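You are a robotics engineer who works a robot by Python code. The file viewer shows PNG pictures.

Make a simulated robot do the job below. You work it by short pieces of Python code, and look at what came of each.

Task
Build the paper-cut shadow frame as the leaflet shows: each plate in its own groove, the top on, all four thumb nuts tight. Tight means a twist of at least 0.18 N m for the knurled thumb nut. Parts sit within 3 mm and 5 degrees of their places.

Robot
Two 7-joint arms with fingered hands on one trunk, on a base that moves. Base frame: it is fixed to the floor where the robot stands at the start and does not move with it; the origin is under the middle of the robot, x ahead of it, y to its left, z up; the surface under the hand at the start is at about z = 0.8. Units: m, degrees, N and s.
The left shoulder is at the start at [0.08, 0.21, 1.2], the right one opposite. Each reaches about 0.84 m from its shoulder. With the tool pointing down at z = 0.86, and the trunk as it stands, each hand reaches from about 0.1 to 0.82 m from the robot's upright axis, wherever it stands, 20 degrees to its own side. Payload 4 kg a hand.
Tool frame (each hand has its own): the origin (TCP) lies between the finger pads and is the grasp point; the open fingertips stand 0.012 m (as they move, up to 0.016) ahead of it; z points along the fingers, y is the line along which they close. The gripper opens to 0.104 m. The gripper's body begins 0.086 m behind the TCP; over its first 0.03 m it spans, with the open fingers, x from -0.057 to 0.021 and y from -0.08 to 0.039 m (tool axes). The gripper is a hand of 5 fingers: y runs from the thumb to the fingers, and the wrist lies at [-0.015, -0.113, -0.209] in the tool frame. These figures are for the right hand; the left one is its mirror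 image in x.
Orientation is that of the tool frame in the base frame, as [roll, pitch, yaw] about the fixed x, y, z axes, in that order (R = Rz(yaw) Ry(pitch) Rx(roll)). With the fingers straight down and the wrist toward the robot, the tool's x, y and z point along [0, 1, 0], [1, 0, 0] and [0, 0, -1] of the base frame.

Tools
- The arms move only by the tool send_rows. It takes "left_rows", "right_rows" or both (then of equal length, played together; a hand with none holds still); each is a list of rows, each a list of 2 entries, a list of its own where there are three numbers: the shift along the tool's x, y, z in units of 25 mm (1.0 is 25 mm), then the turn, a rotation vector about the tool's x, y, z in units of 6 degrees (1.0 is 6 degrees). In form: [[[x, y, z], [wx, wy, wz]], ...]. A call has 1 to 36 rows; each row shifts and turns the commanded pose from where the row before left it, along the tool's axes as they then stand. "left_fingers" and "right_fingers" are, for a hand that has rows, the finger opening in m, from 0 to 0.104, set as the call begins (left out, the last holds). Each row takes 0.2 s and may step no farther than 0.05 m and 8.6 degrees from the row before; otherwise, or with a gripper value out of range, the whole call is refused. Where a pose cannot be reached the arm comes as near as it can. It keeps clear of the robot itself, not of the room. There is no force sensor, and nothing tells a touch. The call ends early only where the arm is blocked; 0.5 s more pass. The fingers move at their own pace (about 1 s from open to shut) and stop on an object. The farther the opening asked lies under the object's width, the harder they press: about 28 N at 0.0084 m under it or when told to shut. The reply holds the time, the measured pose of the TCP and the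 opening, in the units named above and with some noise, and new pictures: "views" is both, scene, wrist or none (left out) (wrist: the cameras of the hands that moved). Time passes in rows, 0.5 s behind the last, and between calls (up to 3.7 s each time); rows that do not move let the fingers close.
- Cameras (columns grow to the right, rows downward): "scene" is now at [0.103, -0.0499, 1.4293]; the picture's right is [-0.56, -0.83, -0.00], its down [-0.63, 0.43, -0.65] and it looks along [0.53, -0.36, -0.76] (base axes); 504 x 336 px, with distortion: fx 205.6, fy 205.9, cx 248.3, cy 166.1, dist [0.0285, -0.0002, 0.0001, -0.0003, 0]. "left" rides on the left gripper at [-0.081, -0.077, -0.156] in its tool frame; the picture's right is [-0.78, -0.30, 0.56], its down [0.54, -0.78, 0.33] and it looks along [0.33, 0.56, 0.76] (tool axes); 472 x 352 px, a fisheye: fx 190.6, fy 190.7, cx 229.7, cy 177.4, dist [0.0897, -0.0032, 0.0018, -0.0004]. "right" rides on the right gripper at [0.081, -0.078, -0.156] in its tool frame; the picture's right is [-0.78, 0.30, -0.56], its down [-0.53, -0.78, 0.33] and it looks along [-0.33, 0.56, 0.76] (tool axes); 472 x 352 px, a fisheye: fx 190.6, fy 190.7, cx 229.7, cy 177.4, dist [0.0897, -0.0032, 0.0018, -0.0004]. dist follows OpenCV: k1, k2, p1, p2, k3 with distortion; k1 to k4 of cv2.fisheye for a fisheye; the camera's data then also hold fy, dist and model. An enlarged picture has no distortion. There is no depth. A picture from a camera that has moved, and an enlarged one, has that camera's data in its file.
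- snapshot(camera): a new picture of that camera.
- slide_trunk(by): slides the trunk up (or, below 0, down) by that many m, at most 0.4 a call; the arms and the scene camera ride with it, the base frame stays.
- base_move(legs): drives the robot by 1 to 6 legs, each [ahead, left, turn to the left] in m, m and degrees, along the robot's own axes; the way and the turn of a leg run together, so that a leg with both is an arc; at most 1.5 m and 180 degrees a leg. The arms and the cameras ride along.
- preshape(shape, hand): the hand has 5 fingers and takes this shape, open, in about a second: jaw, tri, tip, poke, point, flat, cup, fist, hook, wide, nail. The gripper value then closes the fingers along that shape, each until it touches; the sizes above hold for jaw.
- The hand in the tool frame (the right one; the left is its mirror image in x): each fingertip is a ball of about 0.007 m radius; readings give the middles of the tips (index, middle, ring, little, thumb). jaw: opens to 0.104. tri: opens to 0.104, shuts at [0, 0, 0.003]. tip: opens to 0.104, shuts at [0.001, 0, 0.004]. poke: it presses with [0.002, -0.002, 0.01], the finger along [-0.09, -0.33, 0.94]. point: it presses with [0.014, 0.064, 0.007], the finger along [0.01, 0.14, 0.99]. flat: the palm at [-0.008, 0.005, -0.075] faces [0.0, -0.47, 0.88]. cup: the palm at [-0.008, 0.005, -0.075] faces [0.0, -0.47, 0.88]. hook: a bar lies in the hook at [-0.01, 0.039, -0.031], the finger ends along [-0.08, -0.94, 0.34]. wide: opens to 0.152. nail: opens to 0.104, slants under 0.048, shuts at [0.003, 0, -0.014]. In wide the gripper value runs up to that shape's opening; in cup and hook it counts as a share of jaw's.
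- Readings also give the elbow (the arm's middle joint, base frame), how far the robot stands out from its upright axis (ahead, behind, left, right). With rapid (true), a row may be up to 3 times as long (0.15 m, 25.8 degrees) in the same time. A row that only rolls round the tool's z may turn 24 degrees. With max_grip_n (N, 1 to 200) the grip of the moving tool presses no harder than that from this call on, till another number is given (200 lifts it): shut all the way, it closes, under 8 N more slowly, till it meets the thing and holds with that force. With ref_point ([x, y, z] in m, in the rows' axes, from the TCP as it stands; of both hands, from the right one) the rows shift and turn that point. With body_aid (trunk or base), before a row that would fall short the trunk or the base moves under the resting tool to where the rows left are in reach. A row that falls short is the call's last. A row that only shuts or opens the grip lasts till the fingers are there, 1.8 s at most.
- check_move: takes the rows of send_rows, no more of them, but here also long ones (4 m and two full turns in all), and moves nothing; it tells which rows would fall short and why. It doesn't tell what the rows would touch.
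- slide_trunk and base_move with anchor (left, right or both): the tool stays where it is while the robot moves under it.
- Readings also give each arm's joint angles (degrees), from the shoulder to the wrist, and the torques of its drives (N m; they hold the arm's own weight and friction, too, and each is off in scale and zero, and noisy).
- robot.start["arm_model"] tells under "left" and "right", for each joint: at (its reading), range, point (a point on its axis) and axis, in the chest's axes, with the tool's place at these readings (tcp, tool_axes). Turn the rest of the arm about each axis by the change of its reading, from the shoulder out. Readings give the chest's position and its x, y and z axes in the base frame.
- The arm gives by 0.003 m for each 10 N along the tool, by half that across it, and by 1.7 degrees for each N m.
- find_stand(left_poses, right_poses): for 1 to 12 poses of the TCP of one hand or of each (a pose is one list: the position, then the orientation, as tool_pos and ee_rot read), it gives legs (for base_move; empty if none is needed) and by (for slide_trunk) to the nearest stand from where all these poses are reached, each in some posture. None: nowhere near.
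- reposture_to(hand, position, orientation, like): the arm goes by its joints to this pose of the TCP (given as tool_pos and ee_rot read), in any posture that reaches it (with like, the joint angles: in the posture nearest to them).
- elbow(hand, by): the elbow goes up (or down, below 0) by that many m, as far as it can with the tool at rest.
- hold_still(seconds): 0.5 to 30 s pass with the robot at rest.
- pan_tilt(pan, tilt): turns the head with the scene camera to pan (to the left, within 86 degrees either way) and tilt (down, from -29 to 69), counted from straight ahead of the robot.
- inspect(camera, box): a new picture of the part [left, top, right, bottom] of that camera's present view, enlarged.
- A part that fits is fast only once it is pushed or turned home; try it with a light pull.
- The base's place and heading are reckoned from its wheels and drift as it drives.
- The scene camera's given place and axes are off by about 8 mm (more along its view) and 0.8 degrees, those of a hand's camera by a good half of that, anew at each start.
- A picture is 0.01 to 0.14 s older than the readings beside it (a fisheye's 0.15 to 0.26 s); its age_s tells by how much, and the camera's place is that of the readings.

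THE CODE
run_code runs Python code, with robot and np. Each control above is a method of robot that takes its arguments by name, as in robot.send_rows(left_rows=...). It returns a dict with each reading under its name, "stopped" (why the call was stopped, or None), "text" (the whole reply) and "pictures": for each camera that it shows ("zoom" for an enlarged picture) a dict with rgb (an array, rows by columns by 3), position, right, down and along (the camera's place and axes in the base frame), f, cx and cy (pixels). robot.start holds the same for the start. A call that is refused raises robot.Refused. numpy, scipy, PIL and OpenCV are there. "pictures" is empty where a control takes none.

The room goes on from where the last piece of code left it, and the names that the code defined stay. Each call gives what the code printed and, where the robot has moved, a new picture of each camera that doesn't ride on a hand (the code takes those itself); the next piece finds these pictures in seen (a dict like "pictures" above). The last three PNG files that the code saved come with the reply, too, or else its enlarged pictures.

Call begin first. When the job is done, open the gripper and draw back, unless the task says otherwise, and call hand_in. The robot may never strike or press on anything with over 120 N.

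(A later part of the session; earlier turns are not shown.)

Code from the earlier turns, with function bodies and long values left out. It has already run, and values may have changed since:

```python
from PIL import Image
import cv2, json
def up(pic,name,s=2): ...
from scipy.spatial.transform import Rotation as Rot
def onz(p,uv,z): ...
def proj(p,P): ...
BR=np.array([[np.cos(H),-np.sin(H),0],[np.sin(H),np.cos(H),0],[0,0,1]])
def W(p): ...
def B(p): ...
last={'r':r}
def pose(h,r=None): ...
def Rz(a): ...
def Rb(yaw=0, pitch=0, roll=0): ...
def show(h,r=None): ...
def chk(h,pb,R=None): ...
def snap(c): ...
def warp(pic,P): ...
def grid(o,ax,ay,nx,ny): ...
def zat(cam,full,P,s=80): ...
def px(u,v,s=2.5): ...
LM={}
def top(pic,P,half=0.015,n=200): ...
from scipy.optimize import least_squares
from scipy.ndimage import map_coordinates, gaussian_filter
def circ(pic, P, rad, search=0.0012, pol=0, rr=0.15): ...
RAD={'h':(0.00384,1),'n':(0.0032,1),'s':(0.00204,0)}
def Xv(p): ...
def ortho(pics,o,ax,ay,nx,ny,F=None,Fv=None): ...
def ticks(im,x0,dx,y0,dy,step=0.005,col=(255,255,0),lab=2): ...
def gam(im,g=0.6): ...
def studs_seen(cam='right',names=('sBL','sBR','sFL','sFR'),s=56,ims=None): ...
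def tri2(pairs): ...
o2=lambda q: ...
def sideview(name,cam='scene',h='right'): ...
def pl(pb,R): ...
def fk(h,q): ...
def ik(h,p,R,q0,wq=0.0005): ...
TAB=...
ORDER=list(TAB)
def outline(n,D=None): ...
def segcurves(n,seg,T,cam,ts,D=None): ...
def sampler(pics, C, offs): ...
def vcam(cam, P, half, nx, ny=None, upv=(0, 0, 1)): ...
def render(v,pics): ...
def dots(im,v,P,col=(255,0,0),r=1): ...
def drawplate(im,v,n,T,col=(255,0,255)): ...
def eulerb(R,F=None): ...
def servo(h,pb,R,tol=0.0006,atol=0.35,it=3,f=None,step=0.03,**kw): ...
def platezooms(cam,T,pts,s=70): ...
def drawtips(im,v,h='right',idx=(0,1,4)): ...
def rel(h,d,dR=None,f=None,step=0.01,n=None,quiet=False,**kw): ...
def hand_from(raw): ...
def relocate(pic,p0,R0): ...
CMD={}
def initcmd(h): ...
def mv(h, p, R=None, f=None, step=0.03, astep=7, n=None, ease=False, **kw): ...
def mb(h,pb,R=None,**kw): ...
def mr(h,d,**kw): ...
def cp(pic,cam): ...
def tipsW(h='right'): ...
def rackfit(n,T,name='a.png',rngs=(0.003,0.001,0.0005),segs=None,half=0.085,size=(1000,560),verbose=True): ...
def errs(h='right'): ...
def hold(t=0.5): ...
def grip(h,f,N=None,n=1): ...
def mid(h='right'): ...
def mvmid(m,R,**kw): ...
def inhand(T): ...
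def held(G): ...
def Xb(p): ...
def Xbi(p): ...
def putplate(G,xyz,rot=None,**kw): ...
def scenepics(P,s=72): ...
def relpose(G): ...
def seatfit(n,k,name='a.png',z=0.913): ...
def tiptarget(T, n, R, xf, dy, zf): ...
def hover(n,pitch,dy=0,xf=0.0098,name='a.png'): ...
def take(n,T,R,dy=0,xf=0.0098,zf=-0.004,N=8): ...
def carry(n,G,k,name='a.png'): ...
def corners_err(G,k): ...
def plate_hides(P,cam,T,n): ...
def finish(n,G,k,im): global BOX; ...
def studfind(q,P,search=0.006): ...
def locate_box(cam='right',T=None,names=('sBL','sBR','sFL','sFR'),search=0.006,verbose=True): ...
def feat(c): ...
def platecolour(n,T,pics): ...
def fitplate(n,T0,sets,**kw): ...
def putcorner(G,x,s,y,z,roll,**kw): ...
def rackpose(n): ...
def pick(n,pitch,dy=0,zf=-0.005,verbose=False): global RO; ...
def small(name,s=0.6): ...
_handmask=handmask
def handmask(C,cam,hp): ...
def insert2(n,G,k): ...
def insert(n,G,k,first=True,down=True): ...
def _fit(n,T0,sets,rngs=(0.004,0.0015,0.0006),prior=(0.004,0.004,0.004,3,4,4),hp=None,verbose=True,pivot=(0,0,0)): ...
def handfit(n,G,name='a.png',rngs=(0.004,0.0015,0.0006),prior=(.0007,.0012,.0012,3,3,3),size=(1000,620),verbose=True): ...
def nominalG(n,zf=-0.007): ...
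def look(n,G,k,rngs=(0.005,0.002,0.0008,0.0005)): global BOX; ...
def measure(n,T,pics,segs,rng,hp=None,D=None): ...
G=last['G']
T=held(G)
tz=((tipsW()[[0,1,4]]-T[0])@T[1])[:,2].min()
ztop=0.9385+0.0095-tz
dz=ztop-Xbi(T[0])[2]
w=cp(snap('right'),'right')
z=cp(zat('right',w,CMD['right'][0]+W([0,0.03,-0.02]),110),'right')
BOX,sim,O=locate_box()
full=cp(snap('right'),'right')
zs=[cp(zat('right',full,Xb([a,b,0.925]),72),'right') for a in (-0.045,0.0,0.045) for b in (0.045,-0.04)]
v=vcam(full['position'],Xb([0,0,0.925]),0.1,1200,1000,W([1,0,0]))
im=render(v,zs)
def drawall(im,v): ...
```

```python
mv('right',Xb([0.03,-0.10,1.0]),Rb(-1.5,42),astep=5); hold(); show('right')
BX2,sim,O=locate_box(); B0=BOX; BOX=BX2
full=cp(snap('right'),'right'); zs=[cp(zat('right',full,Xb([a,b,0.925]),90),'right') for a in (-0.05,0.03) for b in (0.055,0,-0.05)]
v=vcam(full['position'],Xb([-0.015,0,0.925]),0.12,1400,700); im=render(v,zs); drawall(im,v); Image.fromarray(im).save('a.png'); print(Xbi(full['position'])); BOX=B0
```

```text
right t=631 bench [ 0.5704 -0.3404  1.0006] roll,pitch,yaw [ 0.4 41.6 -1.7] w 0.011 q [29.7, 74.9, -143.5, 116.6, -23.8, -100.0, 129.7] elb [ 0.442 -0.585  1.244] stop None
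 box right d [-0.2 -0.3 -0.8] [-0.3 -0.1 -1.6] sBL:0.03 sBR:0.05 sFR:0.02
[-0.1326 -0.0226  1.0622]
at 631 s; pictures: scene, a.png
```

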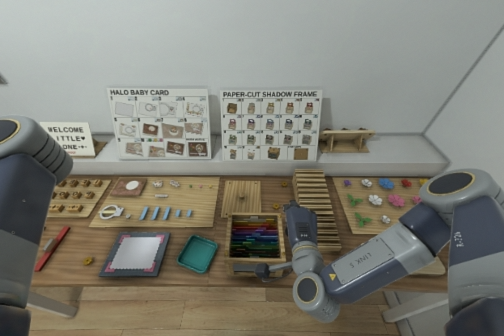

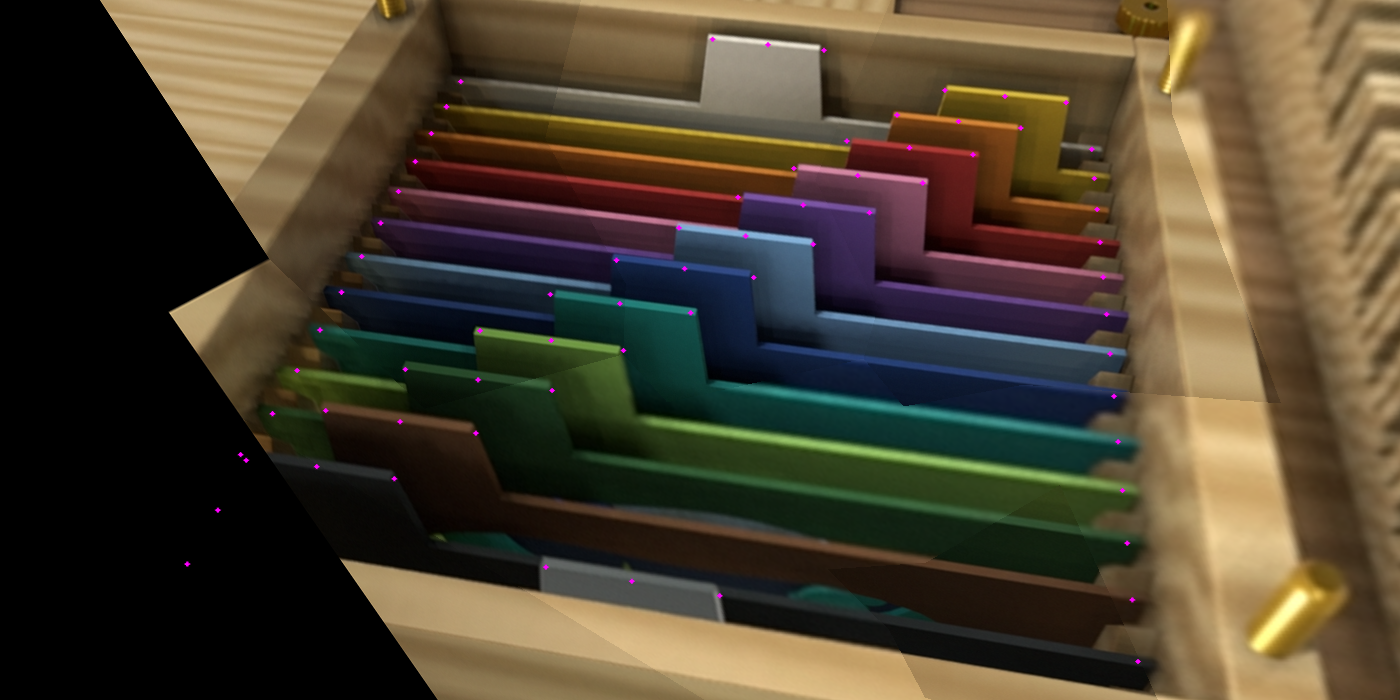

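```python
mv('right',Xb([0.06,-0.08,1.04]),Rb(-1.5,10),astep=5)
LC=np.mean([LM[n] for n in ['hBL','hBR','hFL','hFR']],0); print(B(LC))
def holes_seen(names,P0,cam='right',search=0.005,full=None,ims=None):
    full=full or cp(snap(cam),cam); O=[]; o=np.array(full['position'])
    for n in names:
        P=P0[n]; u,v=proj(full,P)
        if cam!='scene' and (np.hypot(u-230,v-177)>215 or not 12<v<340): continue
        if cam=='right' and not all(_handmask(P+W([[0.004,0,0],[-0.004,0,0],[0,0.004,0],[0,-0.004,0]]),o,(*CMD['right'],last['r']['right_gripper_width']/2+0.007))): continue
        q=cp(zat(cam,full,P,56),cam); rad,pol=RAD[n[0]]
        Q,r_,sc,im=circ(q,P,rad,search,pol,0.03); Q,r_,sc,im=circ(q,Q,rad,0.0005,pol,0.03)
        cv2.putText(im,'%s %.1f'%(n,sc),(2,12),cv2.FONT_HERSHEY_SIMPLEX,.45,(255,255,255),1)
        if ims is not None: ims.append(im)
        if sc>(2.2 if n[0]=='h' else 1.8): O.append((n,Q,o))
    return O
def fitrigid(O,LOC,T0,pr=(.004,.004,.004,.3,.3,1),level=None,sg=0.0001):
    pr=np.array(pr,float); pr[3:]=np.radians(pr[3:])
    mk=lambda x:(T0[0]+x[:3],Rot.from_rotvec(x[3:]).as_matrix()@T0[1])
    def rs(x):
        p,R=mk(x); return np.array([np.cross(p+R@LOC[n]-o,(Q-o)/np.linalg.norm(Q-o)) for n,Q,o in O])
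    f=lambda x:np.r_[rs(x).ravel()/sg,x/pr,(mk(x)[1][:2,2]/np.radians(level) if level else [])]
    s=least_squares(f,np.zeros(6),x_scale=pr); e=np.linalg.norm(rs(s.x),axis=1)*1000
    return mk(s.x),{n:round(float(x),2) for (n,_,_),x in zip(O,e)}
HN=['hBL','hBR','hFL','hFR']
HL=dict(hBL=np.array([.0819,.0599,0]),hBR=np.array([.0819,-.0599,0]),hFL=np.array([-.0819,.0599,0]),hFR=np.array([-.0819,-.0599,0]))
LID=(LC,BR@Rz(-1.3)); kz=[]
for pb,R in [([0.78,-0.26,0.99],Rb(-1.5,5)),([0.79,-0.25,0.90],Rb(-1.5,28))]:
    mb('right',[pb[0],pb[1],max(pb[2],B(CMD['right'][0])[2])],R if pb[2]>0.95 else None); 
    if pb[2]<0.95: break
    hold(); show('right'); ims=[]
    O=holes_seen(HN,{n:LID[0]+LID[1]@HL[n] for n in HN},ims=ims); LID,e=fitrigid(O,HL,LID,level=0.3); print(B(LID[0]),eulerb(LID[1]),e)
    full=cp(snap('right'),'right'); kz.append(cp(zat('right',full,LID[0]+[0,0,0.012],56),'right'))
fs=cp(snap('scene'),'scene'); kz.append(cp(zat('scene',fs,LID[0]+[0,0,0.012],60),'scene'))
out=[]
for z in kz:
    d=LID[0]-z['position']; d[2]=0; d/=np.linalg.norm(d); a=np.cross(d,[0,0,1])
    im=warp(z,grid(LID[0]-a*0.025+[0,0,0.05],a*0.0001,[0,0,-0.0001],500,700))[0]; out.append(ticks(im,-0.025,.0001,0.05,-.0001))
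    print(np.degrees(np.arctan2(z['position'][2]-LID[0][2],np.linalg.norm((z['position']-LID[0])[:2]))))
Image.fromarray(np.hstack(out)).save('a.png')
```

```text
[ 0.7751 -0.1938  0.8051]
right t=635 bench [ 0.7805 -0.26    1.0434] roll,pitch,yaw [ 0.2  4.9 -1.4] w 0.0111 q [12.9, 89.7, -103.6, 65.2, 55.5, -56.4, 69.7] elb [ 0.481 -0.513  1.308] stop None
[ 0.7755 -0.1922  0.8006] [ 0.01  0.18 -1.59] {'hBL': 0.06, 'hBR': 0.04, 'hFL': 0.08, 'hFR': 0.06}
77.16186147839137
54.28060528892758
at 636 s; pictures: scene, a.png
```

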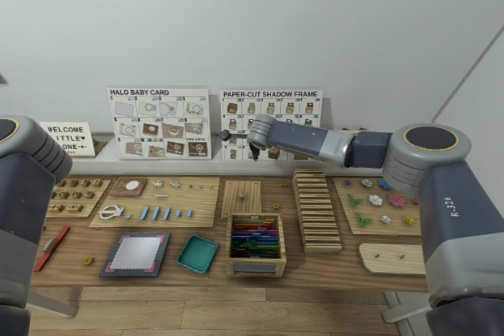

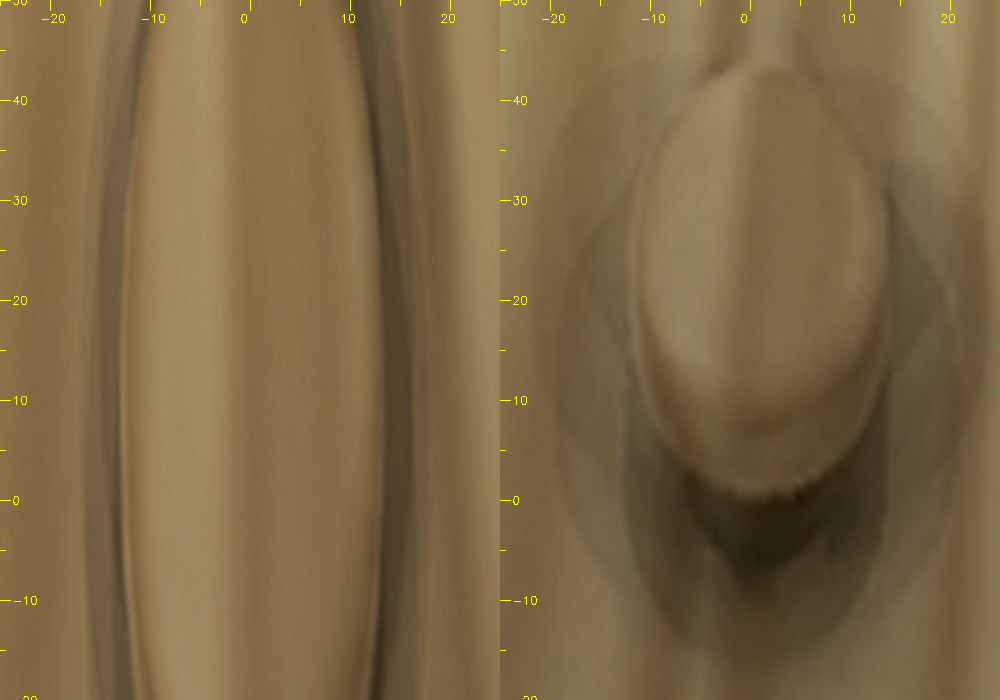

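```python
Rl=Rb(-1.5,4)
mv('right',LID[0]+[0,0,0.12],Rl,f=0.046,step=0.025); mv('right',LID[0]+[0,0,0.055],Rl,step=0.015); hold(); show('right'); errs()
ims=[];O=holes_seen(HN,{n:LID[0]+LID[1]@HL[n] for n in HN},ims=ims); LID,e=fitrigid(O,HL,LID,level=0.3); print(B(LID[0]),eulerb(LID[1]),e)
def ring(c,r,R=np.eye(3),n=36):
    a=np.linspace(0,2*np.pi,n,endpoint=False); return c+np.c_[r*np.cos(a),r*np.sin(a),0*a]@R.T
def viewat(P,half=0.04,s=90,size=(600,500),cam='right',upv=None):
    full=cp(snap(cam),cam); z=cp(zat(cam,full,P,s),cam); v=vcam(full['position'],P,half,size[0],size[1],(0,0,1) if upv is None else upv); return render(v,[z]),v
im,v=viewat(LID[0]+[0,0,0.02],0.035,80,(800,700))
for h,r_,c in [(0.024,0.011,(255,0,0)),(0.014,0.013,(0,255,0)),(0.0,0.008,(0,0,255))]: dots(im,v,ring(LID[0]+[0,0,h],r_),c)
drawtips(im,v); Image.fromarray(im).save('a.png'); print(last['r']['right_fingertips'])
```

```text
right t=640 bench [ 0.7751 -0.1929  0.8578] roll,pitch,yaw [-0.1  3.7 -1.4] w 0.0463 q [-7.8, 68.6, -108.0, 34.6, 45.9, -41.7, 76.5] elb [ 0.475 -0.411  1.2  ] stop None
   tool-cmd [-0.4 -0.7  2.2] cam-cmd [ 0.1 -0.6  1.6]
Traceback (most recent call last):
  File "code79", line 4, in <module>
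    ims=[];O=holes_seen(HN,{n:LID[0]+LID[1]@HL[n] for n in HN},ims=ims); LID,e=fitrigid(O,HL,LID,level=0.3); print(B(LID[0]),eulerb(LID[1]),e)
                                                                               ~~~~~~~~^^^^^^^^^^^^^^^^^^^^
  File "code78", line 22, in fitrigid
    s=least_squares(f,np.zeros(6),x_scale=pr); e=np.linalg.norm(rs(s.x),axis=1)*1000
                                                 ~~~~~~~~~~~~~~^^^^^^^^^^^^^^^^
numpy.exceptions.AxisError: axis 1 is out of bounds for array of dimension 1
at 639 s; pictures: scene, 2089_zoom.png, 2090_zoom.png, 2091_zoom.png
```

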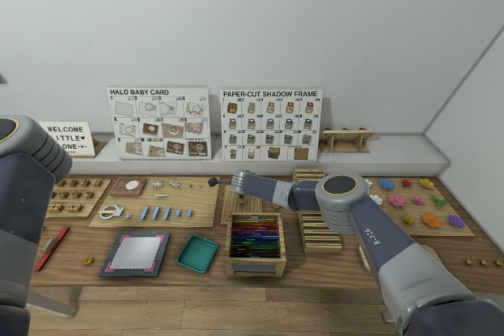

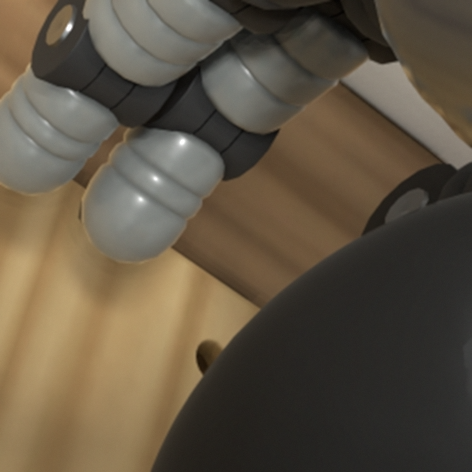

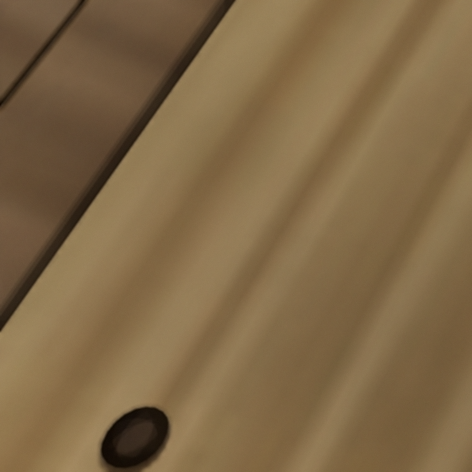

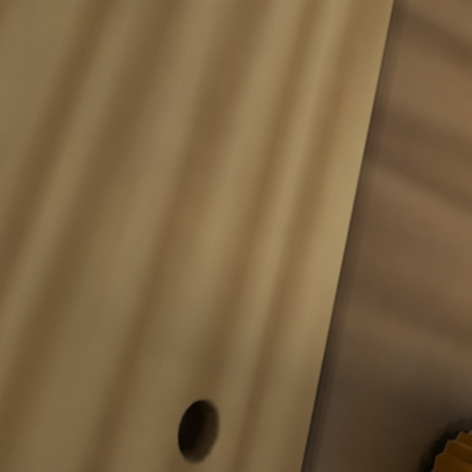

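```python
full=cp(snap('right'),'right'); im=cv2.resize(full['rgb'],None,fx=2,fy=2,interpolation=cv2.INTER_CUBIC)
for n in HN:
    u=proj(full,LID[0]+LID[1]@HL[n])*2+.5; print(n,u/2); cv2.circle(im,(int(u[0]),int(u[1])),5,(255,0,0),1)
for P in [LM['n1'],LM['n2'],LID[0]+[0,0,0.024]]:
    u=proj(full,P)*2+.5; cv2.circle(im,(int(u[0]),int(u[1])),5,(0,255,0),1)
Image.fromarray(im).save('a.png'); print(B(LID[0]),eulerb(LID[1]))
if ims: Image.fromarray(np.hstack(ims)).save('b.png')
```

```text
hBL [187.065  144.3367]
hBR [251.1704 189.4522]
hFL [123.0749 259.7497]
hFR [221.8671 299.67  ]
[ 0.7755 -0.1922  0.8006] [ 0.01  0.18 -1.59]
at 639 s; pictures: a.png, b.png
```

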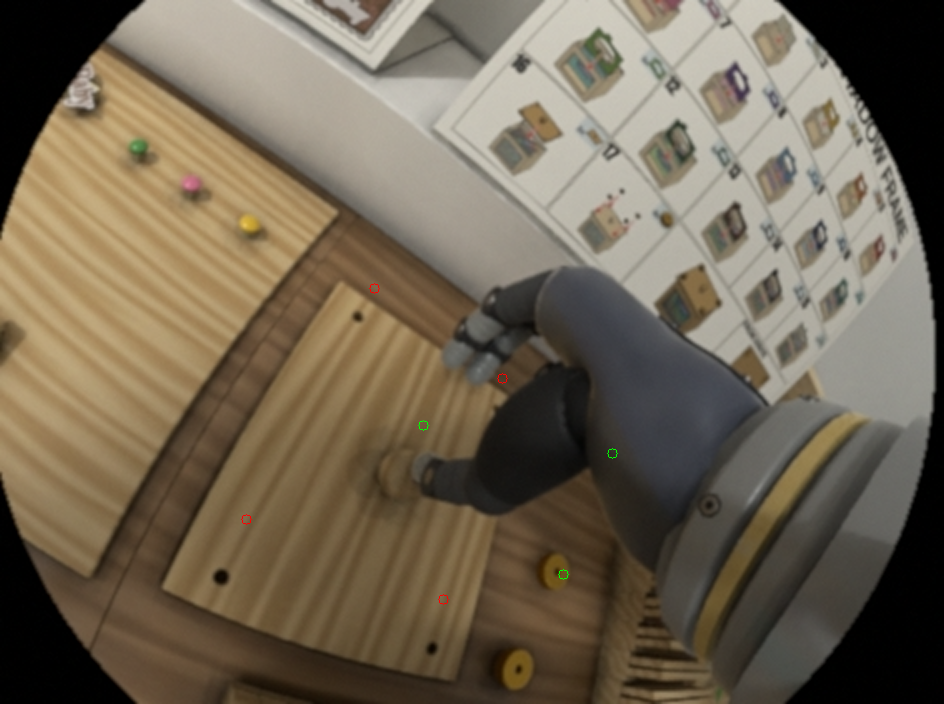

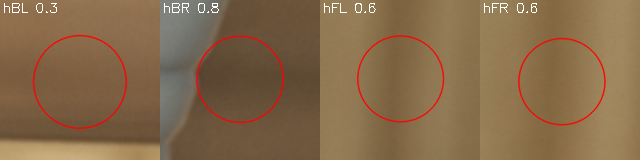

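```python
for n,uv in dict(hBL=(357,316),hFL=(221,577),hFR=(432,649)).items(): print(n,B(onz(full,px(*uv,2),0.8006)),B(LID[0]+LID[1]@HL[n]))
for n,uv in dict(n2=(557,572),n3=(518,669)).items(): print(n,B(onz(full,px(*uv,2),0.808)))
print(B(LM['n2']))
fs=cp(snap('scene'),'scene'); z=cp(zat('scene',fs,LID[0]+[0,0,0.012],100),'scene'); im=cv2.resize(z['rgb'],None,fx=2,fy=2,interpolation=cv2.INTER_CUBIC)
for n in HN:
    u=proj(z,LM[n])*2+.5; cv2.circle(im,(int(u[0]),int(u[1])),5,(255,0,0),1)
Image.fromarray(im).save('a.png')
def ring(c,r,R=np.eye(3),n=36):
    a=np.linspace(0,2*np.pi,n,endpoint=False); return c+np.c_[r*np.cos(a),r*np.sin(a),0*a]@R.T
def viewat(P,half=0.04,s=90,size=(600,500),cam='right',upv=None):
    full=cp(snap(cam),cam); z=cp(zat(cam,full,P,s),cam); v=vcam(full['position'],P,half,size[0],size[1],(0,0,1) if upv is None else upv); return render(v,[z]),v
im,v=viewat(LID[0]+W([-0.02,0,0.03]),0.04,80,(700,600)); drawtips(im,v); Image.fromarray(im).save('b.png'); print(B(tipsW()))
```

```text
hBL [ 0.8317 -0.1336  0.8006] [ 0.859  -0.1346  0.8004]
hFL [ 0.6659 -0.1302  0.8006] [ 0.6953 -0.1301  0.8009]
hFR [ 0.6625 -0.251   0.8006] [ 0.692  -0.2498  0.8009]
n2 [ 0.7288 -0.3347  0.808 ]
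n3 [ 0.6593 -0.314   0.808 ]
[ 0.7275 -0.3365  0.8125]
[[ 0.8064 -0.1846  0.8535]
 [ 0.8061 -0.2024  0.8531]
 [ 0.7645 -0.2169  0.9098]
 [ 0.7618 -0.2291  0.9171]
 [ 0.7447 -0.1917  0.8507]]
at 639 s; pictures: a.png, b.png
```

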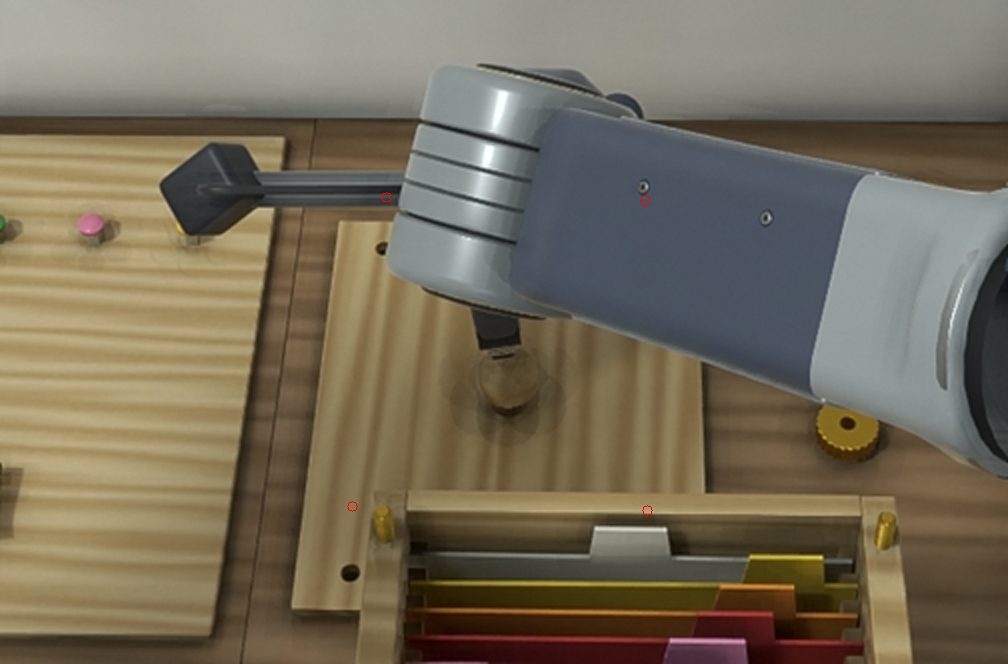

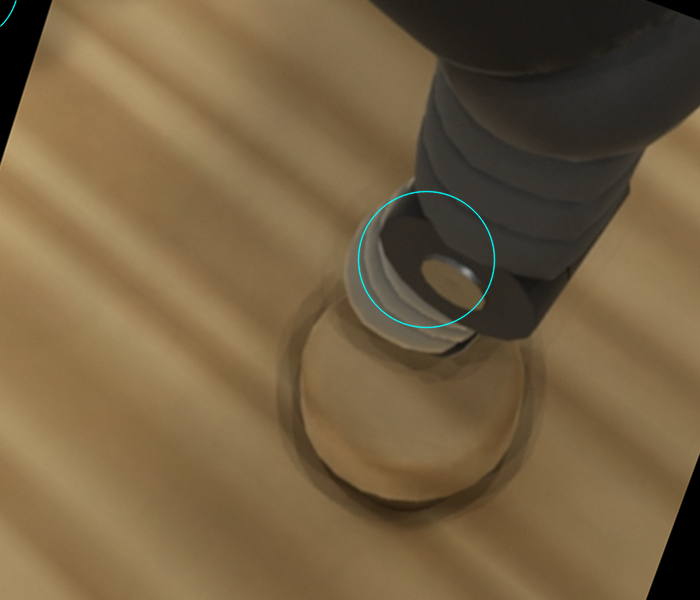

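```python
LID=(LID[0]+W([-0.029,0,0]),LID[1])
Rl=Rb(-1.5,2)
mv('right',LID[0]+[0,0,0.062],Rl,step=0.01); hold(); show('right')
ims=[];O=holes_seen(HN,{n:LID[0]+LID[1]@HL[n] for n in HN},ims=ims); Image.fromarray(np.hstack(ims)).save('b.png')
LID,e=fitrigid(O,HL,LID,level=0.3); print(B(LID[0]),eulerb(LID[1]),e)
im,v=viewat(LID[0]+[0,0,0.03],0.04,80,(700,600))
for h,r_,c in [(0.024,0.011,(255,0,0)),(0.014,0.013,(0,255,0))]: dots(im,v,ring(LID[0]+[0,0,h],r_),c)
drawtips(im,v); Image.fromarray(im).save('a.png'); print(last['r']['right_fingertips'])
```

```text
right t=641 bench [ 0.7466 -0.194   0.8646] roll,pitch,yaw [ 0.2  1.9 -1.4] w 0.0463 q [-3.1, 71.0, -110.7, 46.3, 44.9, -46.4, 81.9] elb [ 0.48  -0.434  1.213] stop None
[ 0.7462 -0.1915  0.8031] [-0.08  0.16 -1.48] {'hBL': 0.03, 'hFL': 0.05, 'hFR': 0.04}
[[0.0084, 0.0305, 0.0042], [-0.0094, 0.0306, 0.0047], [-0.0249, -0.0065, -0.0548], [-0.0372, -0.0084, -0.0622], [-0.0003, -0.0311, 0.0027]]
at 641 s; pictures: scene, b.png, a.png
```

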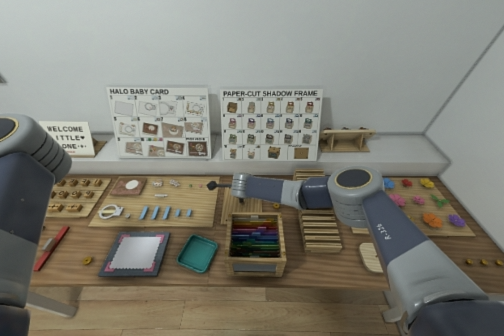

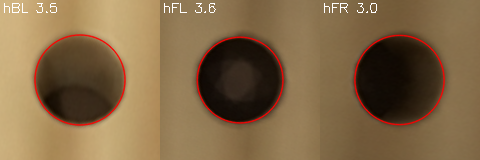

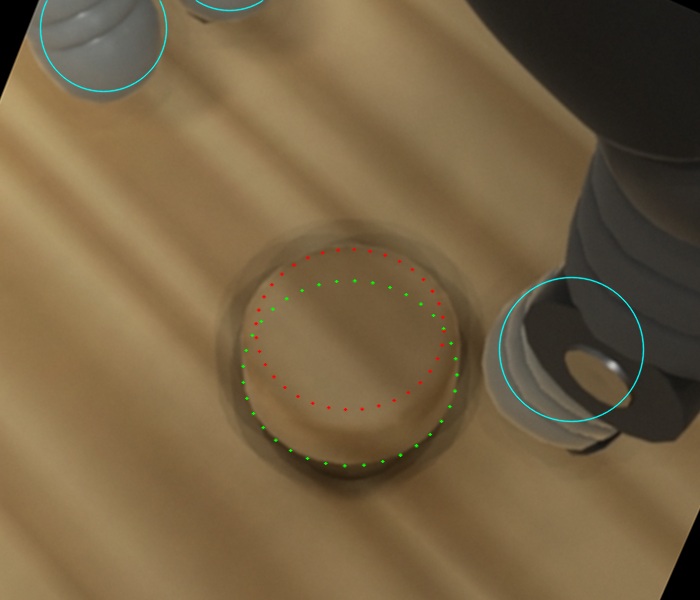

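```python
mv('right',LID[0]+W([0.001,0,0.040]),Rl,step=0.008); hold()
O=holes_seen(HN,{n:LID[0]+LID[1]@HL[n] for n in HN}); LID,e=fitrigid(O,HL,LID,level=0.3); print(B(LID[0]),eulerb(LID[1]),e)
mv('right',LID[0]+W([0.001,0,0.0217]),Rl,step=0.005)
grip('right',0.0,14); hold(); print(last['r']['right_gripper_width'],last['r']['right_fingertips'])
O=holes_seen(HN,{n:LID[0]+LID[1]@HL[n] for n in HN}); LID,e=fitrigid(O,HL,LID,level=0.5); print(B(LID[0]),eulerb(LID[1]),e)
GL=inhand(LID)
mr('right',(0.004,0,0.03),step=0.008); hold()
def lidfit(GL,search=0.006,pr=(.002,.002,.002,3,3,2),name='b.png'):
    T=held(GL); ims=[]; O=holes_seen(HN,{n:T[0]+T[1]@HL[n] for n in HN},search=search,ims=ims)
    if name: Image.fromarray(np.hstack(ims)).save(name)
    T2,e=fitrigid(O,HL,T,pr=pr); print(' lid',B(T2[0]),eulerb(T2[1]),e); return inhand(T2),len(O)
GL,nn=lidfit(GL); show('right')
```

```text
[ 0.7461 -0.1933  0.8008] [-0.18  0.07 -1.46] {'hBL': 0.02, 'hBR': 0.02, 'hFL': 0.01, 'hFR': 0.0}
0.0186 [[0.0093, 0.014, 0.0028], [-0.0089, 0.0135, 0.0041], [-0.0248, -0.0074, -0.0613], [-0.036, -0.0077, -0.0669], [0.0004, -0.0198, 0.0041]]
[ 0.7458 -0.1924  0.8022] [-0.17  0.05 -1.47] {'hBL': 0.0, 'hBR': 0.01, 'hFL': 0.02, 'hFR': 0.02}
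 lid [ 0.7499 -0.1926  0.832 ] [ 0.24 -0.12 -3.73] {'hBL': 0.01, 'hBR': 0.01, 'hFL': 0.02, 'hFR': 0.03}
right t=648 bench [ 0.751  -0.1935  0.8551] roll,pitch,yaw [ 0.2  1.9 -1.4] w 0.018 q [-4.5, 69.3, -109.6, 42.5, 44.7, -44.8, 80.3] elb [ 0.476 -0.426  1.208] stop None
at 648 s; pictures: scene, b.png
```

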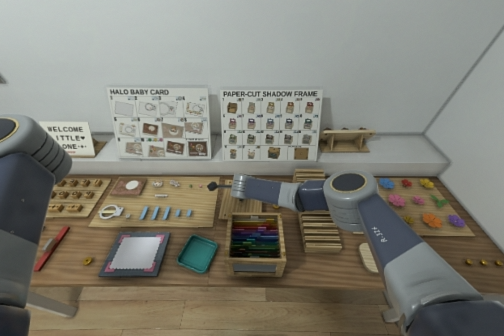

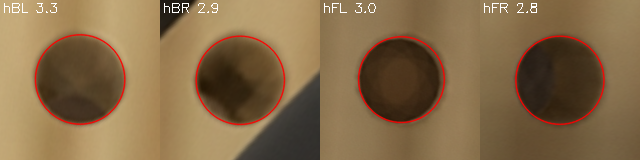

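```python
def putlid(GL,xyz,rot=(0,0,0),**kw):
    Rp=BOX[1]@Rot.from_euler('xyz',rot,degrees=True).as_matrix()@Rz(90)
    R=Rp@GL[1].T; return mv('right',Xb(xyz)-R@GL[0],R,**kw)
mr('right',(0.0,0,0.17),step=0.02)
chk('right',[0.70,-0.24,1.03],Rb(91,2))
putlid(GL,[0.165,0,1.005],step=0.02,astep=5); hold(); show('right')
GL,nn=lidfit(GL,search=0.008)
BOX,sim,O=locate_box(names=('sFL','sFR','sBL','sBR'))
BS,sim2,O2=locate_box('scene'); Image.fromarray(np.hstack([sim,sim2])).save('c.png')
up(snap('right'),'a.png',1.5)
```

```text
every row is in reach
right fingertips at the last pose, as now bent (base frame): [[0.543, -0.484, 1.028], [0.561, -0.491, 1.027], [0.567, -0.515, 1.097], [0.577, -0.52, 1.102], [0.54, -0.517, 1.027]]
right t=654 bench [ 0.7099 -0.2428  1.0276] roll,pitch,yaw [-0.1  2.  90.8] w 0.0176 q [15.5, 78.0, -80.4, 45.2, 110.6, -71.1, -68.6] elb [ 0.469 -0.527  1.239] stop None
 lid [ 0.7073 -0.2428  1.0034] [-1.26  0.42 88.93] {'hBL': 0.02, 'hBR': 0.01, 'hFL': 0.01}
 box right d [-3.1 -1.3 -3.2] [-0.08 -0.18 -1.61] sFL:0.06 sBL:0.06 sBR:0.04
 box scene d [ 1.9 -0.8  5.2] [-0.11  0.09 -1.48] sBL:0.05 sBR:0.04 sFL:0.08 sFR:0.08
at 654 s; pictures: scene, b.png, c.png, a.png
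```

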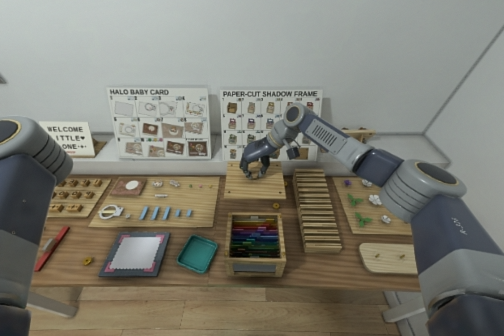

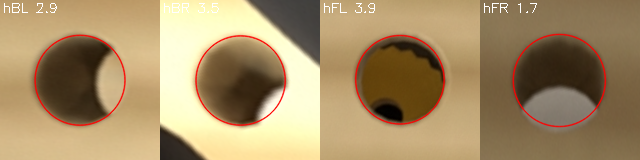

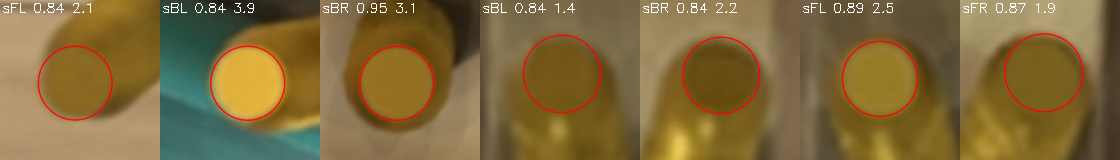

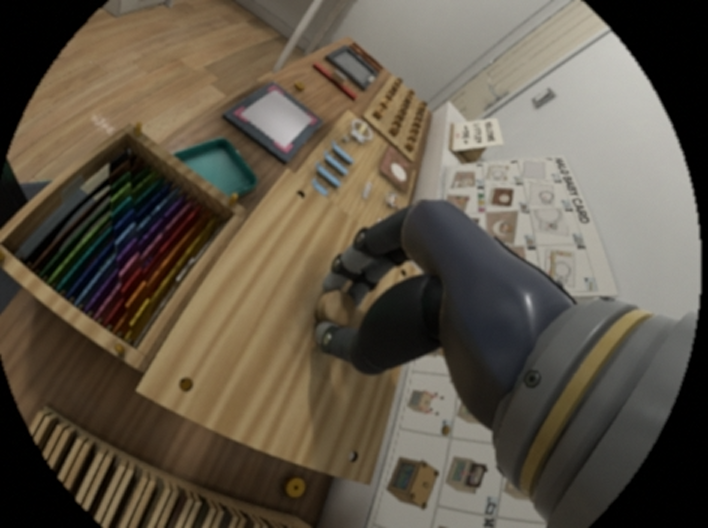

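```python
putlid(GL,[0.06,0,0.99],step=0.02); putlid(GL,[0.03,0,0.968],step=0.01); hold()
GL,nn=lidfit(GL,search=0.005)
BOX,sim,O=locate_box(names=('sFL','sFR'))
def lidrel(T,Bx):
    out={}
    for n in HN:
        q=(T[0]+T[1]@HL[n]-Bx[0])@Bx[1]; out[n]=np.round((q-[np.sign(q[0])*0.0599,np.sign(q[1])*0.0819,0])*1000,1).tolist()
    return out
def lidc(T,Bx): return np.round((T[0]-Bx[0])@Bx[1]*1000,1),eulerb(T[1],Bx[1]@Rz(90)) 
print('wrist',lidc(held(GL),BOX))
B0=BOX; BOX=BS; BS,sim2,O2=locate_box('scene',names=('sFL','sFR')); BOX=B0
def scene_lid(GL):
    T=held(GL); R=BS[1]@BOX[1].T; T=(BS[0]+R@(T[0]-BOX[0]),R@T[1]); ims=[]
    O=holes_seen(HN,{n:T[0]+T[1]@HL[n] for n in HN},cam='scene',search=0.004,ims=ims)
    T2,e=fitrigid(O,HL,T,pr=(.004,.004,.0006,.3,.3,2)); print('scene',lidc(T2,BS),e); return T2,np.hstack(ims)
T2,im=scene_lid(GL); Image.fromarray(np.hstack([sim,sim2,im])).save('c.png')
```

```text
!! off [ 0.6 -4.6  5.8] 0.2 None
 lid [ 0.5693 -0.2406  0.9621] [-1.88 -1.23 87.4 ] {'hBL': 0.09, 'hBR': 0.07, 'hFL': 0.05}
 box right d [0.1 0.8 0.9] [ 0.    0.   -1.47] sFL:0.00 sFR:0.00
wrist (array([ 29.9,  -0.9, 966.3]), array([-1.88, -1.22, -1.13]))
 box scene d [-0.2  0.2  0.6] [-0.   0.  -1.4] sFL:0.00 sFR:0.00
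scene (array([ 30.1,  -1.2, 965.8]), array([-1.52, -1.11, -2.26])) {'hBL': 0.04, 'hBR': 0.05, 'hFL': 0.02}
at 658 s; pictures: scene, b.png, c.png
```

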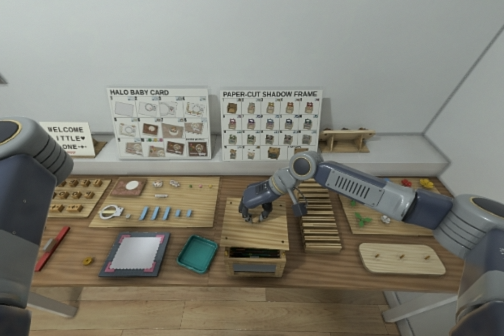

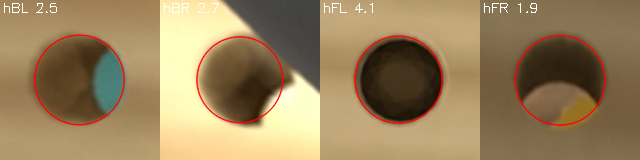

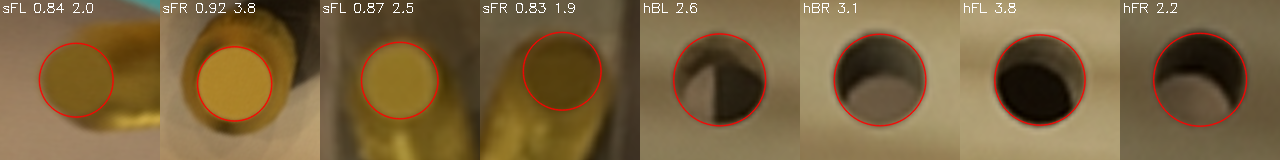

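```python
putlid(GL,[0.03,0,0.974],step=0.005,astep=1.5); hold()
for i in range(4):
    hold(0.8); print(last['r']['right_fingertips'][:2],last['r']['right_fingertips'][4]); errs()
    GL,nn=lidfit(GL,search=0.004); T2,im=scene_lid(GL)
```

```text
[[0.0082, 0.0139, 0.0038], [-0.0094, 0.013, 0.0024]] [-0.0005, -0.0196, 0.0034]
   tool-cmd [ 1.5 -1.4  5.1] cam-cmd [ 0.5 -1.9  4.5]
 lid [ 0.57   -0.2398  0.969 ] [-0.06  0.16 88.28] {'hBL': 0.05, 'hBR': 0.04, 'hFL': 0.03}
scene (array([ 30.9,   0.3, 973.7]), array([ 0.26,  0.43, -0.14])) {'hBL': 0.08, 'hBR': 0.03, 'hFL': 0.06}
[[0.0082, 0.0139, 0.0038], [-0.0094, 0.013, 0.0024]] [-0.0005, -0.0196, 0.0034]
   tool-cmd [ 1.5 -1.4  5.1] cam-cmd [ 0.5 -1.9  4.5]
 lid [ 0.5699 -0.2401  0.9686] [ 0.02 -0.32 88.34] {'hBL': 0.05, 'hBR': 0.04, 'hFL': 0.03}
scene (array([ 30.9,   0.3, 973.6]), array([ 0.09,  0.33, -0.08])) {'hBL': 0.16, 'hBR': 0.08, 'hFL': 0.09}
[[0.0087, 0.0134, 0.004], [-0.0094, 0.013, 0.0024]] [-0.0011, -0.0191, 0.0031]
   tool-cmd [ 1.4 -1.3  5.1] cam-cmd [ 0.5 -1.9  4.5]
 lid [ 0.5701 -0.2401  0.9684] [-0.63 -0.18 88.97] {'hBL': 0.02, 'hBR': 0.02, 'hFL': 0.01}
scene (array([ 31.4,   0.2, 973.1]), array([-1.44,  0.03,  1.92])) {'hBL': 0.14, 'hBR': 0.11, 'hFL': 0.05}
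[[0.0087, 0.0134, 0.004], [-0.0094, 0.013, 0.0024]] [-0.0011, -0.0191, 0.0031]
   tool-cmd [ 1.5 -1.4  5.1] cam-cmd [ 0.5 -1.9  4.5]
 lid [ 0.5706 -0.2402  0.9684] [-2.   -0.2  90.41] {'hBL': 0.0, 'hBR': 0.0, 'hFL': 0.0}
scene (array([ 31.6,   0.2, 973.2]), array([-1.86,  0.17,  1.97])) {'hBL': 0.09, 'hBR': 0.04, 'hFL': 0.06}
at 662 s; pictures: scene, b.png
```

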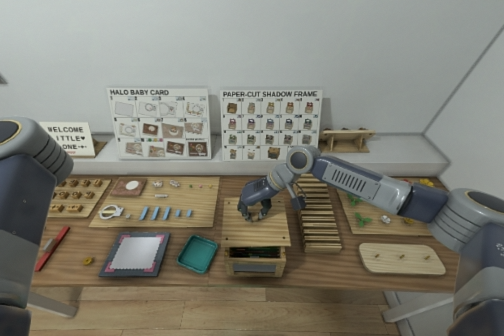

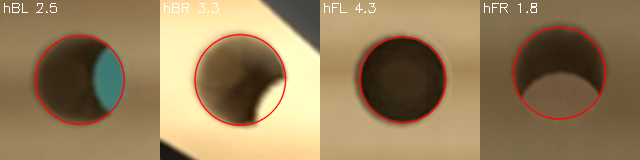

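```python
grip('right',0.0,200)
for i in range(12):
    hold(1.0); ft=last['r']['right_fingertips']; print(round(last['r']['time'],1),last['r']['right_gripper_width'],ft[0],ft[1],ft[4])
    if i%4==3: GL,nn=lidfit(GL,search=0.006)
```

```text
663.8 0.0144 [0.0106, 0.0131, 0.0037] [-0.0101, 0.0134, 0.0027] [-0.0008, -0.0172, 0.0019]
664.8 0.0144 [0.0106, 0.0131, 0.0037] [-0.0101, 0.0134, 0.0027] [-0.0008, -0.0172, 0.0019]
665.8 0.0147 [0.008, 0.0123, 0.004] [-0.0101, 0.0134, 0.0027] [-0.0008, -0.0172, 0.0019]
666.8 0.0147 [0.008, 0.0123, 0.004] [-0.0101, 0.0134, 0.0027] [-0.0008, -0.0172, 0.0019]
Traceback (most recent call last):
  File "code87", line 5, in <module>
    if i%4==3: GL,nn=lidfit(GL,search=0.006)
                     ~~~~~~^^^^^^^^^^^^^^^^^
  File "code83", line 12, in lidfit
    T2,e=fitrigid(O,HL,T,pr=pr); print(' lid',B(T2[0]),eulerb(T2[1]),e); return inhand(T2),len(O)
         ~~~~~~~~^^^^^^^^^^^^^^
  File "code78", line 22, in fitrigid
    s=least_squares(f,np.zeros(6),x_scale=pr); e=np.linalg.norm(rs(s.x),axis=1)*1000
                                                 ~~~~~~~~~~~~~~^^^^^^^^^^^^^^^^
numpy.exceptions.AxisError: axis 1 is out of bounds for array of dimension 1
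at 667 s; pictures: scene, b.png
```

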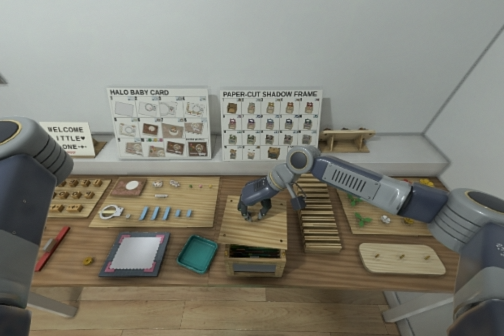

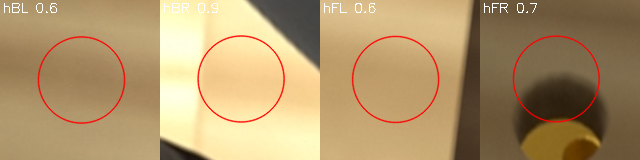

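```python
mr('right',(0,0,0.015),step=0.005)
grip('right',0.0,6)
for i in range(8):
    hold(1.0); ft=last['r']['right_fingertips']; print(round(last['r']['time'],1),last['r']['right_gripper_width'],ft[0],ft[1],ft[4])
T=held(GL); full=cp(snap('right'),'right'); fs=cp(snap('scene'),'scene'); z=cp(zat('scene',fs,T[0],100),'scene')
im=ortho([z],T[0]+[0,0,0.004]+Xv([0.12,0.13,0]),Xv([0,-.0004,0]),Xv([-.0004,0,0]),650,600,lambda p:p,lambda p:p)
im2=ortho([full],T[0]+Xv([0.12,0.13,0]),Xv([0,-.0004,0]),Xv([-.0004,0,0]),650,600,lambda p:p,lambda p:p)
Image.fromarray(np.hstack([ticks(i,0.13,-.0004,0.12,-.0004,0.01) for i in (im,im2)])).save('a.png')
```

```text
!! off [ 1.6 -2.2  6.2] 0.4 None
669.5 0.0149 [0.0087, 0.0127, 0.0036] [-0.0087, 0.0133, 0.0038] [-0.002, -0.0197, 0.0033]
670.5 0.0156 [0.009, 0.0141, 0.0043] [-0.0087, 0.0133, 0.0038] [-0.001, -0.0206, 0.0032]
671.5 0.0155 [0.009, 0.0141, 0.0043] [-0.0087, 0.0133, 0.0038] [0.0002, -0.0197, 0.0034]
672.5 0.0155 [0.009, 0.0141, 0.0043] [-0.0087, 0.0133, 0.0038] [0.0002, -0.0197, 0.0034]
673.5 0.0155 [0.009, 0.0141, 0.0043] [-0.0087, 0.0133, 0.0038] [0.0002, -0.0197, 0.0034]
674.5 0.0155 [0.009, 0.0141, 0.0043] [-0.0087, 0.0133, 0.0038] [0.0002, -0.0197, 0.0034]
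675.5 0.0155 [0.009, 0.0141, 0.0043] [-0.0087, 0.0133, 0.0038] [0.0002, -0.0197, 0.0034]
676.5 0.0156 [0.009, 0.0141, 0.0043] [-0.0087, 0.0133, 0.0038] [0.0002, -0.0197, 0.0034]
at 676 s; pictures: scene, a.png
```

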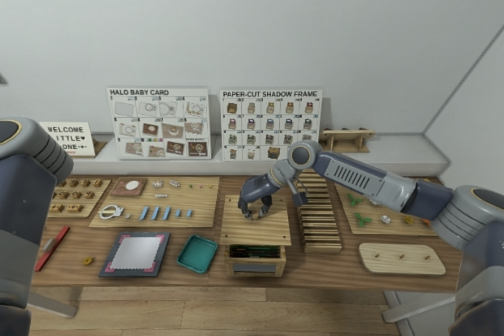

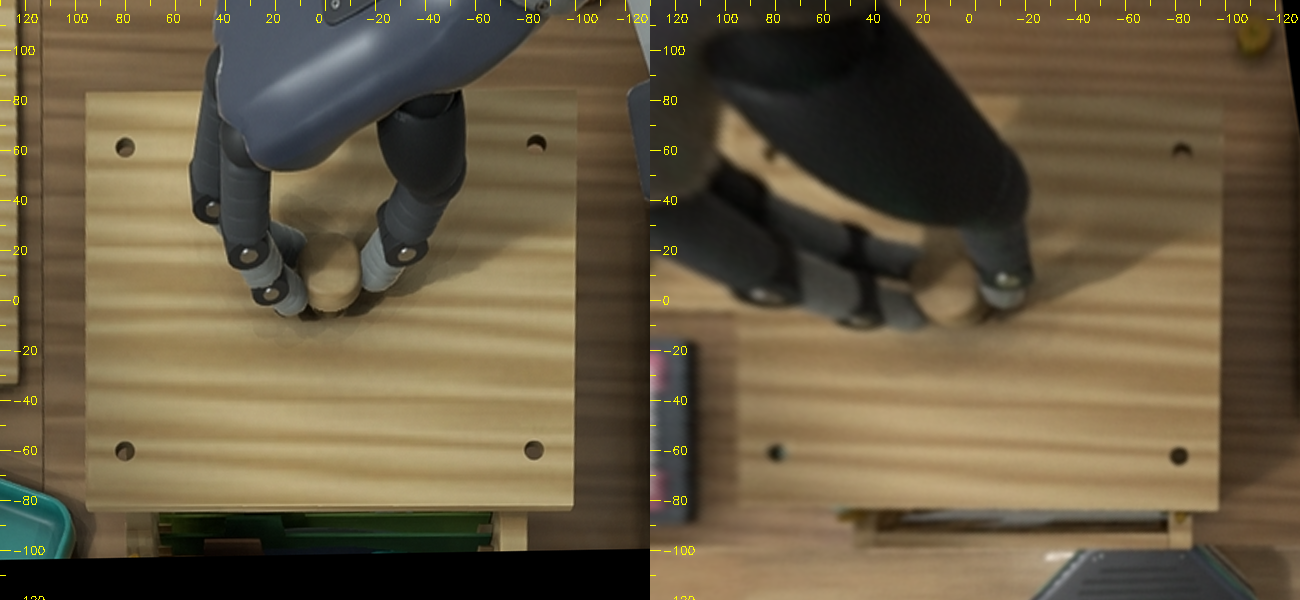

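```python
RAD['h']=(0.00384,0)
pm,_=pose('right'); d=np.array([0,0,0.004]); CMD['right']=(CMD['right'][0]+d,CMD['right'][1]); BOX=(BOX[0]+d,BOX[1])
GL,nn=lidfit(GL,search=0.005,pr=(.002,.002,.002,3,3,3))
putlid(GL,[0.028,0,0.970],step=0.005,astep=1.5); hold()
GL,nn=lidfit(GL,search=0.004); BOX,sim,O=locate_box(names=('sFL','sFR')); print('wrist',lidc(held(GL),BOX))
B0=BOX; BOX=BS; BS,sim2,O2=locate_box('scene',names=('sFL','sFR')); BOX=B0
def frontpatch():
    fs=cp(snap('scene'),'scene'); P=BS[0]+BS[1]@[-0.078,0,0.86]; z=cp(zat('scene',fs,P,80),'scene')
    v=vcam(z['position'],P,0.1,800,200); im=render(v,[z]); g=cv2.cvtColor(im,cv2.COLOR_RGB2GRAY).astype(np.float32)
    g=np.log(g+8); return gaussian_filter(g,1)-gaussian_filter(g,5),v,im
ref0,v0,im0=frontpatch()
def track_scene():
    global BS
    g,v,im=frontpatch(); c=cv2.matchTemplate(g,ref0[70:180,20:780],cv2.TM_CCOEFF_NORMED); j=np.unravel_index(c.argmax(),c.shape)
    sub=lambda a,b,c_:0.5*(a-c_)/(a-2*b+c_)
    dy=j[0]-70+sub(*c[j[0]-1:j[0]+2,j[1]]); dx=j[1]-20+sub(*c[j[0],j[1]-1:j[1]+2])
    dd=(v['right']*dx+v['down']*dy)*0.00025*0.87; BS=(BS[0]+dd,BS[1]); print(' scene drift',np.round(B(dd)*1000,2),round(float(c.max()),2)); return im
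T2,im=scene_lid(GL)
putlid(GL,[0.0,0,0.968],step=0.008,astep=1.5); putlid(GL,[0.0,0,0.964],step=0.004,astep=1.5); hold()
GL,nn=lidfit(GL,search=0.004); print('wrist',lidc(held(GL),BOX))
im1=track_scene(); T2,im=scene_lid(GL); print(lidrel(T2,BS))
def through(n='hFL'):
    T=held(GL); P=T[0]+T[1]@HL[n]; full=cp(snap('right'),'right'); q=cp(zat('right',full,P,50),'right')
    return top(q,P,0.007,320)[0]
Image.fromarray(np.vstack([im0,im1])).save('a.png'); Image.fromarray(through()).save('c.png')
```

```text
lid [ 0.5695 -0.2404  0.9873] [-1.56  0.85 87.92] {'hBL': 0.09, 'hBR': 0.14, 'hFL': 0.04, 'hFR': 0.11}
 lid [ 0.5675 -0.2397  0.9698] [-0.02  0.36 88.72] {'hBL': 0.06, 'hBR': 0.12, 'hFL': 0.06, 'hFR': 0.12}
 box right d [ 0.8  1.2 -0.2] [ 0.   -0.   -1.36] sFL:0.00 sFR:0.00
wrist (array([ 27.3,  -1.3, 970.2]), array([-0.02,  0.36,  0.07]))
 box scene d [-0.4 -0.1  1.3] [ 0.    0.   -1.47] sFL:0.00 sFR:0.00
scene (array([ 27.6,  -1.4, 969. ]), array([0.11, 0.33, 0.09])) {'hBL': 0.08, 'hBR': 0.05, 'hFL': 0.06, 'hFR': 0.05}
 lid [ 0.5403 -0.2379  0.9634] [ 0.01 -0.15 88.7 ] {'hBL': 0.15, 'hBR': 0.15, 'hFL': 0.06, 'hFR': 0.04}
wrist (array([  0.1,  -0.1, 963.9]), array([ 0.01, -0.15,  0.05]))
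 scene drift [ 0.02 -0.02  0.01] 0.99
scene (array([ -0.5,   0. , 961.7]), array([0.18, 0.  , 0.01])) {'hBL': 0.13, 'hBR': 0.11, 'hFL': 0.12, 'hFR': 0.09}
{'hBL': [-0.5, -0.0, 961.9], 'hBR': [-0.5, 0.0, 961.5], 'hFL': [-0.5, -0.0, 961.9], 'hFR': [-0.5, 0.0, 961.5]}
at 680 s; pictures: scene, b.png, a.png, c.png
```

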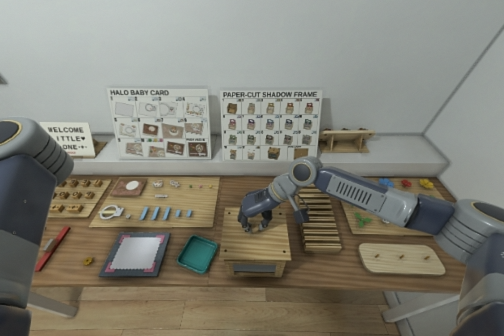

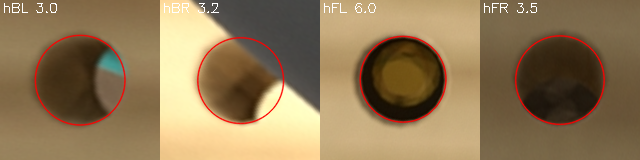

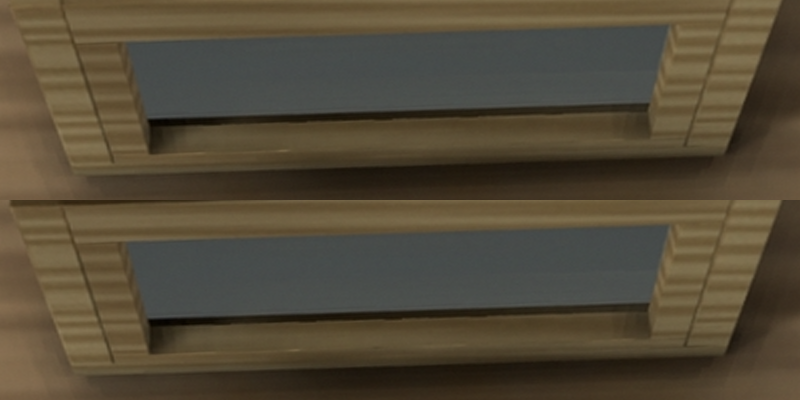

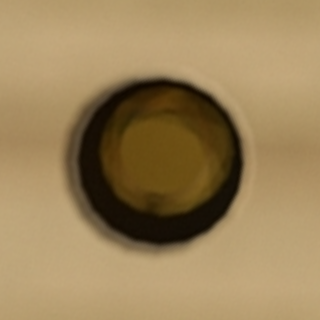

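```python
hold(); T2,im=scene_lid(GL); rr=lidrel(T2,BS); err=max(np.hypot(v[0],v[1]) for v in rr.values()); print(err)
if err<1.1:
    c=lidc(T2,BS)[0]/1000
    mv('right',CMD['right'][0]+BOX[1]@[-c[0]*0.7,-c[1]*0.7,-0.010],step=0.0025); hold()
    GL2,nn=lidfit(GL,search=0.005); print('slip',np.round((GL2[0]-GL[0])*1000,1),np.degrees(Rot.from_matrix(GL[1].T@GL2[1]).as_rotvec()))
    T2,im=scene_lid(GL2); errs()
im,v=viewat(Xb([0,0,0.95]),0.13,100,(900,600),'scene'); Image.fromarray(im).save('a.png')
```

```text
scene (array([ -0.5,  -0.1, 961.7]), array([ 0.21, -0.02,  0.01])) {'hBL': 0.13, 'hBR': 0.1, 'hFL': 0.12, 'hFR': 0.07}
0.5099019513592785
 lid [ 0.5406 -0.2377  0.9535] [-0.07  0.   88.62] {'hBL': 0.1, 'hBR': 0.14, 'hFL': 0.02, 'hFR': 0.1}
slip [ 0.   0.1 -0. ] [-0.0764  0.1539 -0.0805]
scene (array([  0.2,   0.5, 951.7]), array([ 0.12,  0.01, -0.01])) {'hBL': 0.1, 'hBR': 0.1, 'hFL': 0.11, 'hFR': 0.1}
   tool-cmd [ 1.1 -2.8 -1.8] cam-cmd [ 0.1 -3.5 -0.7]
at 683 s; pictures: scene, b.png, a.png
```

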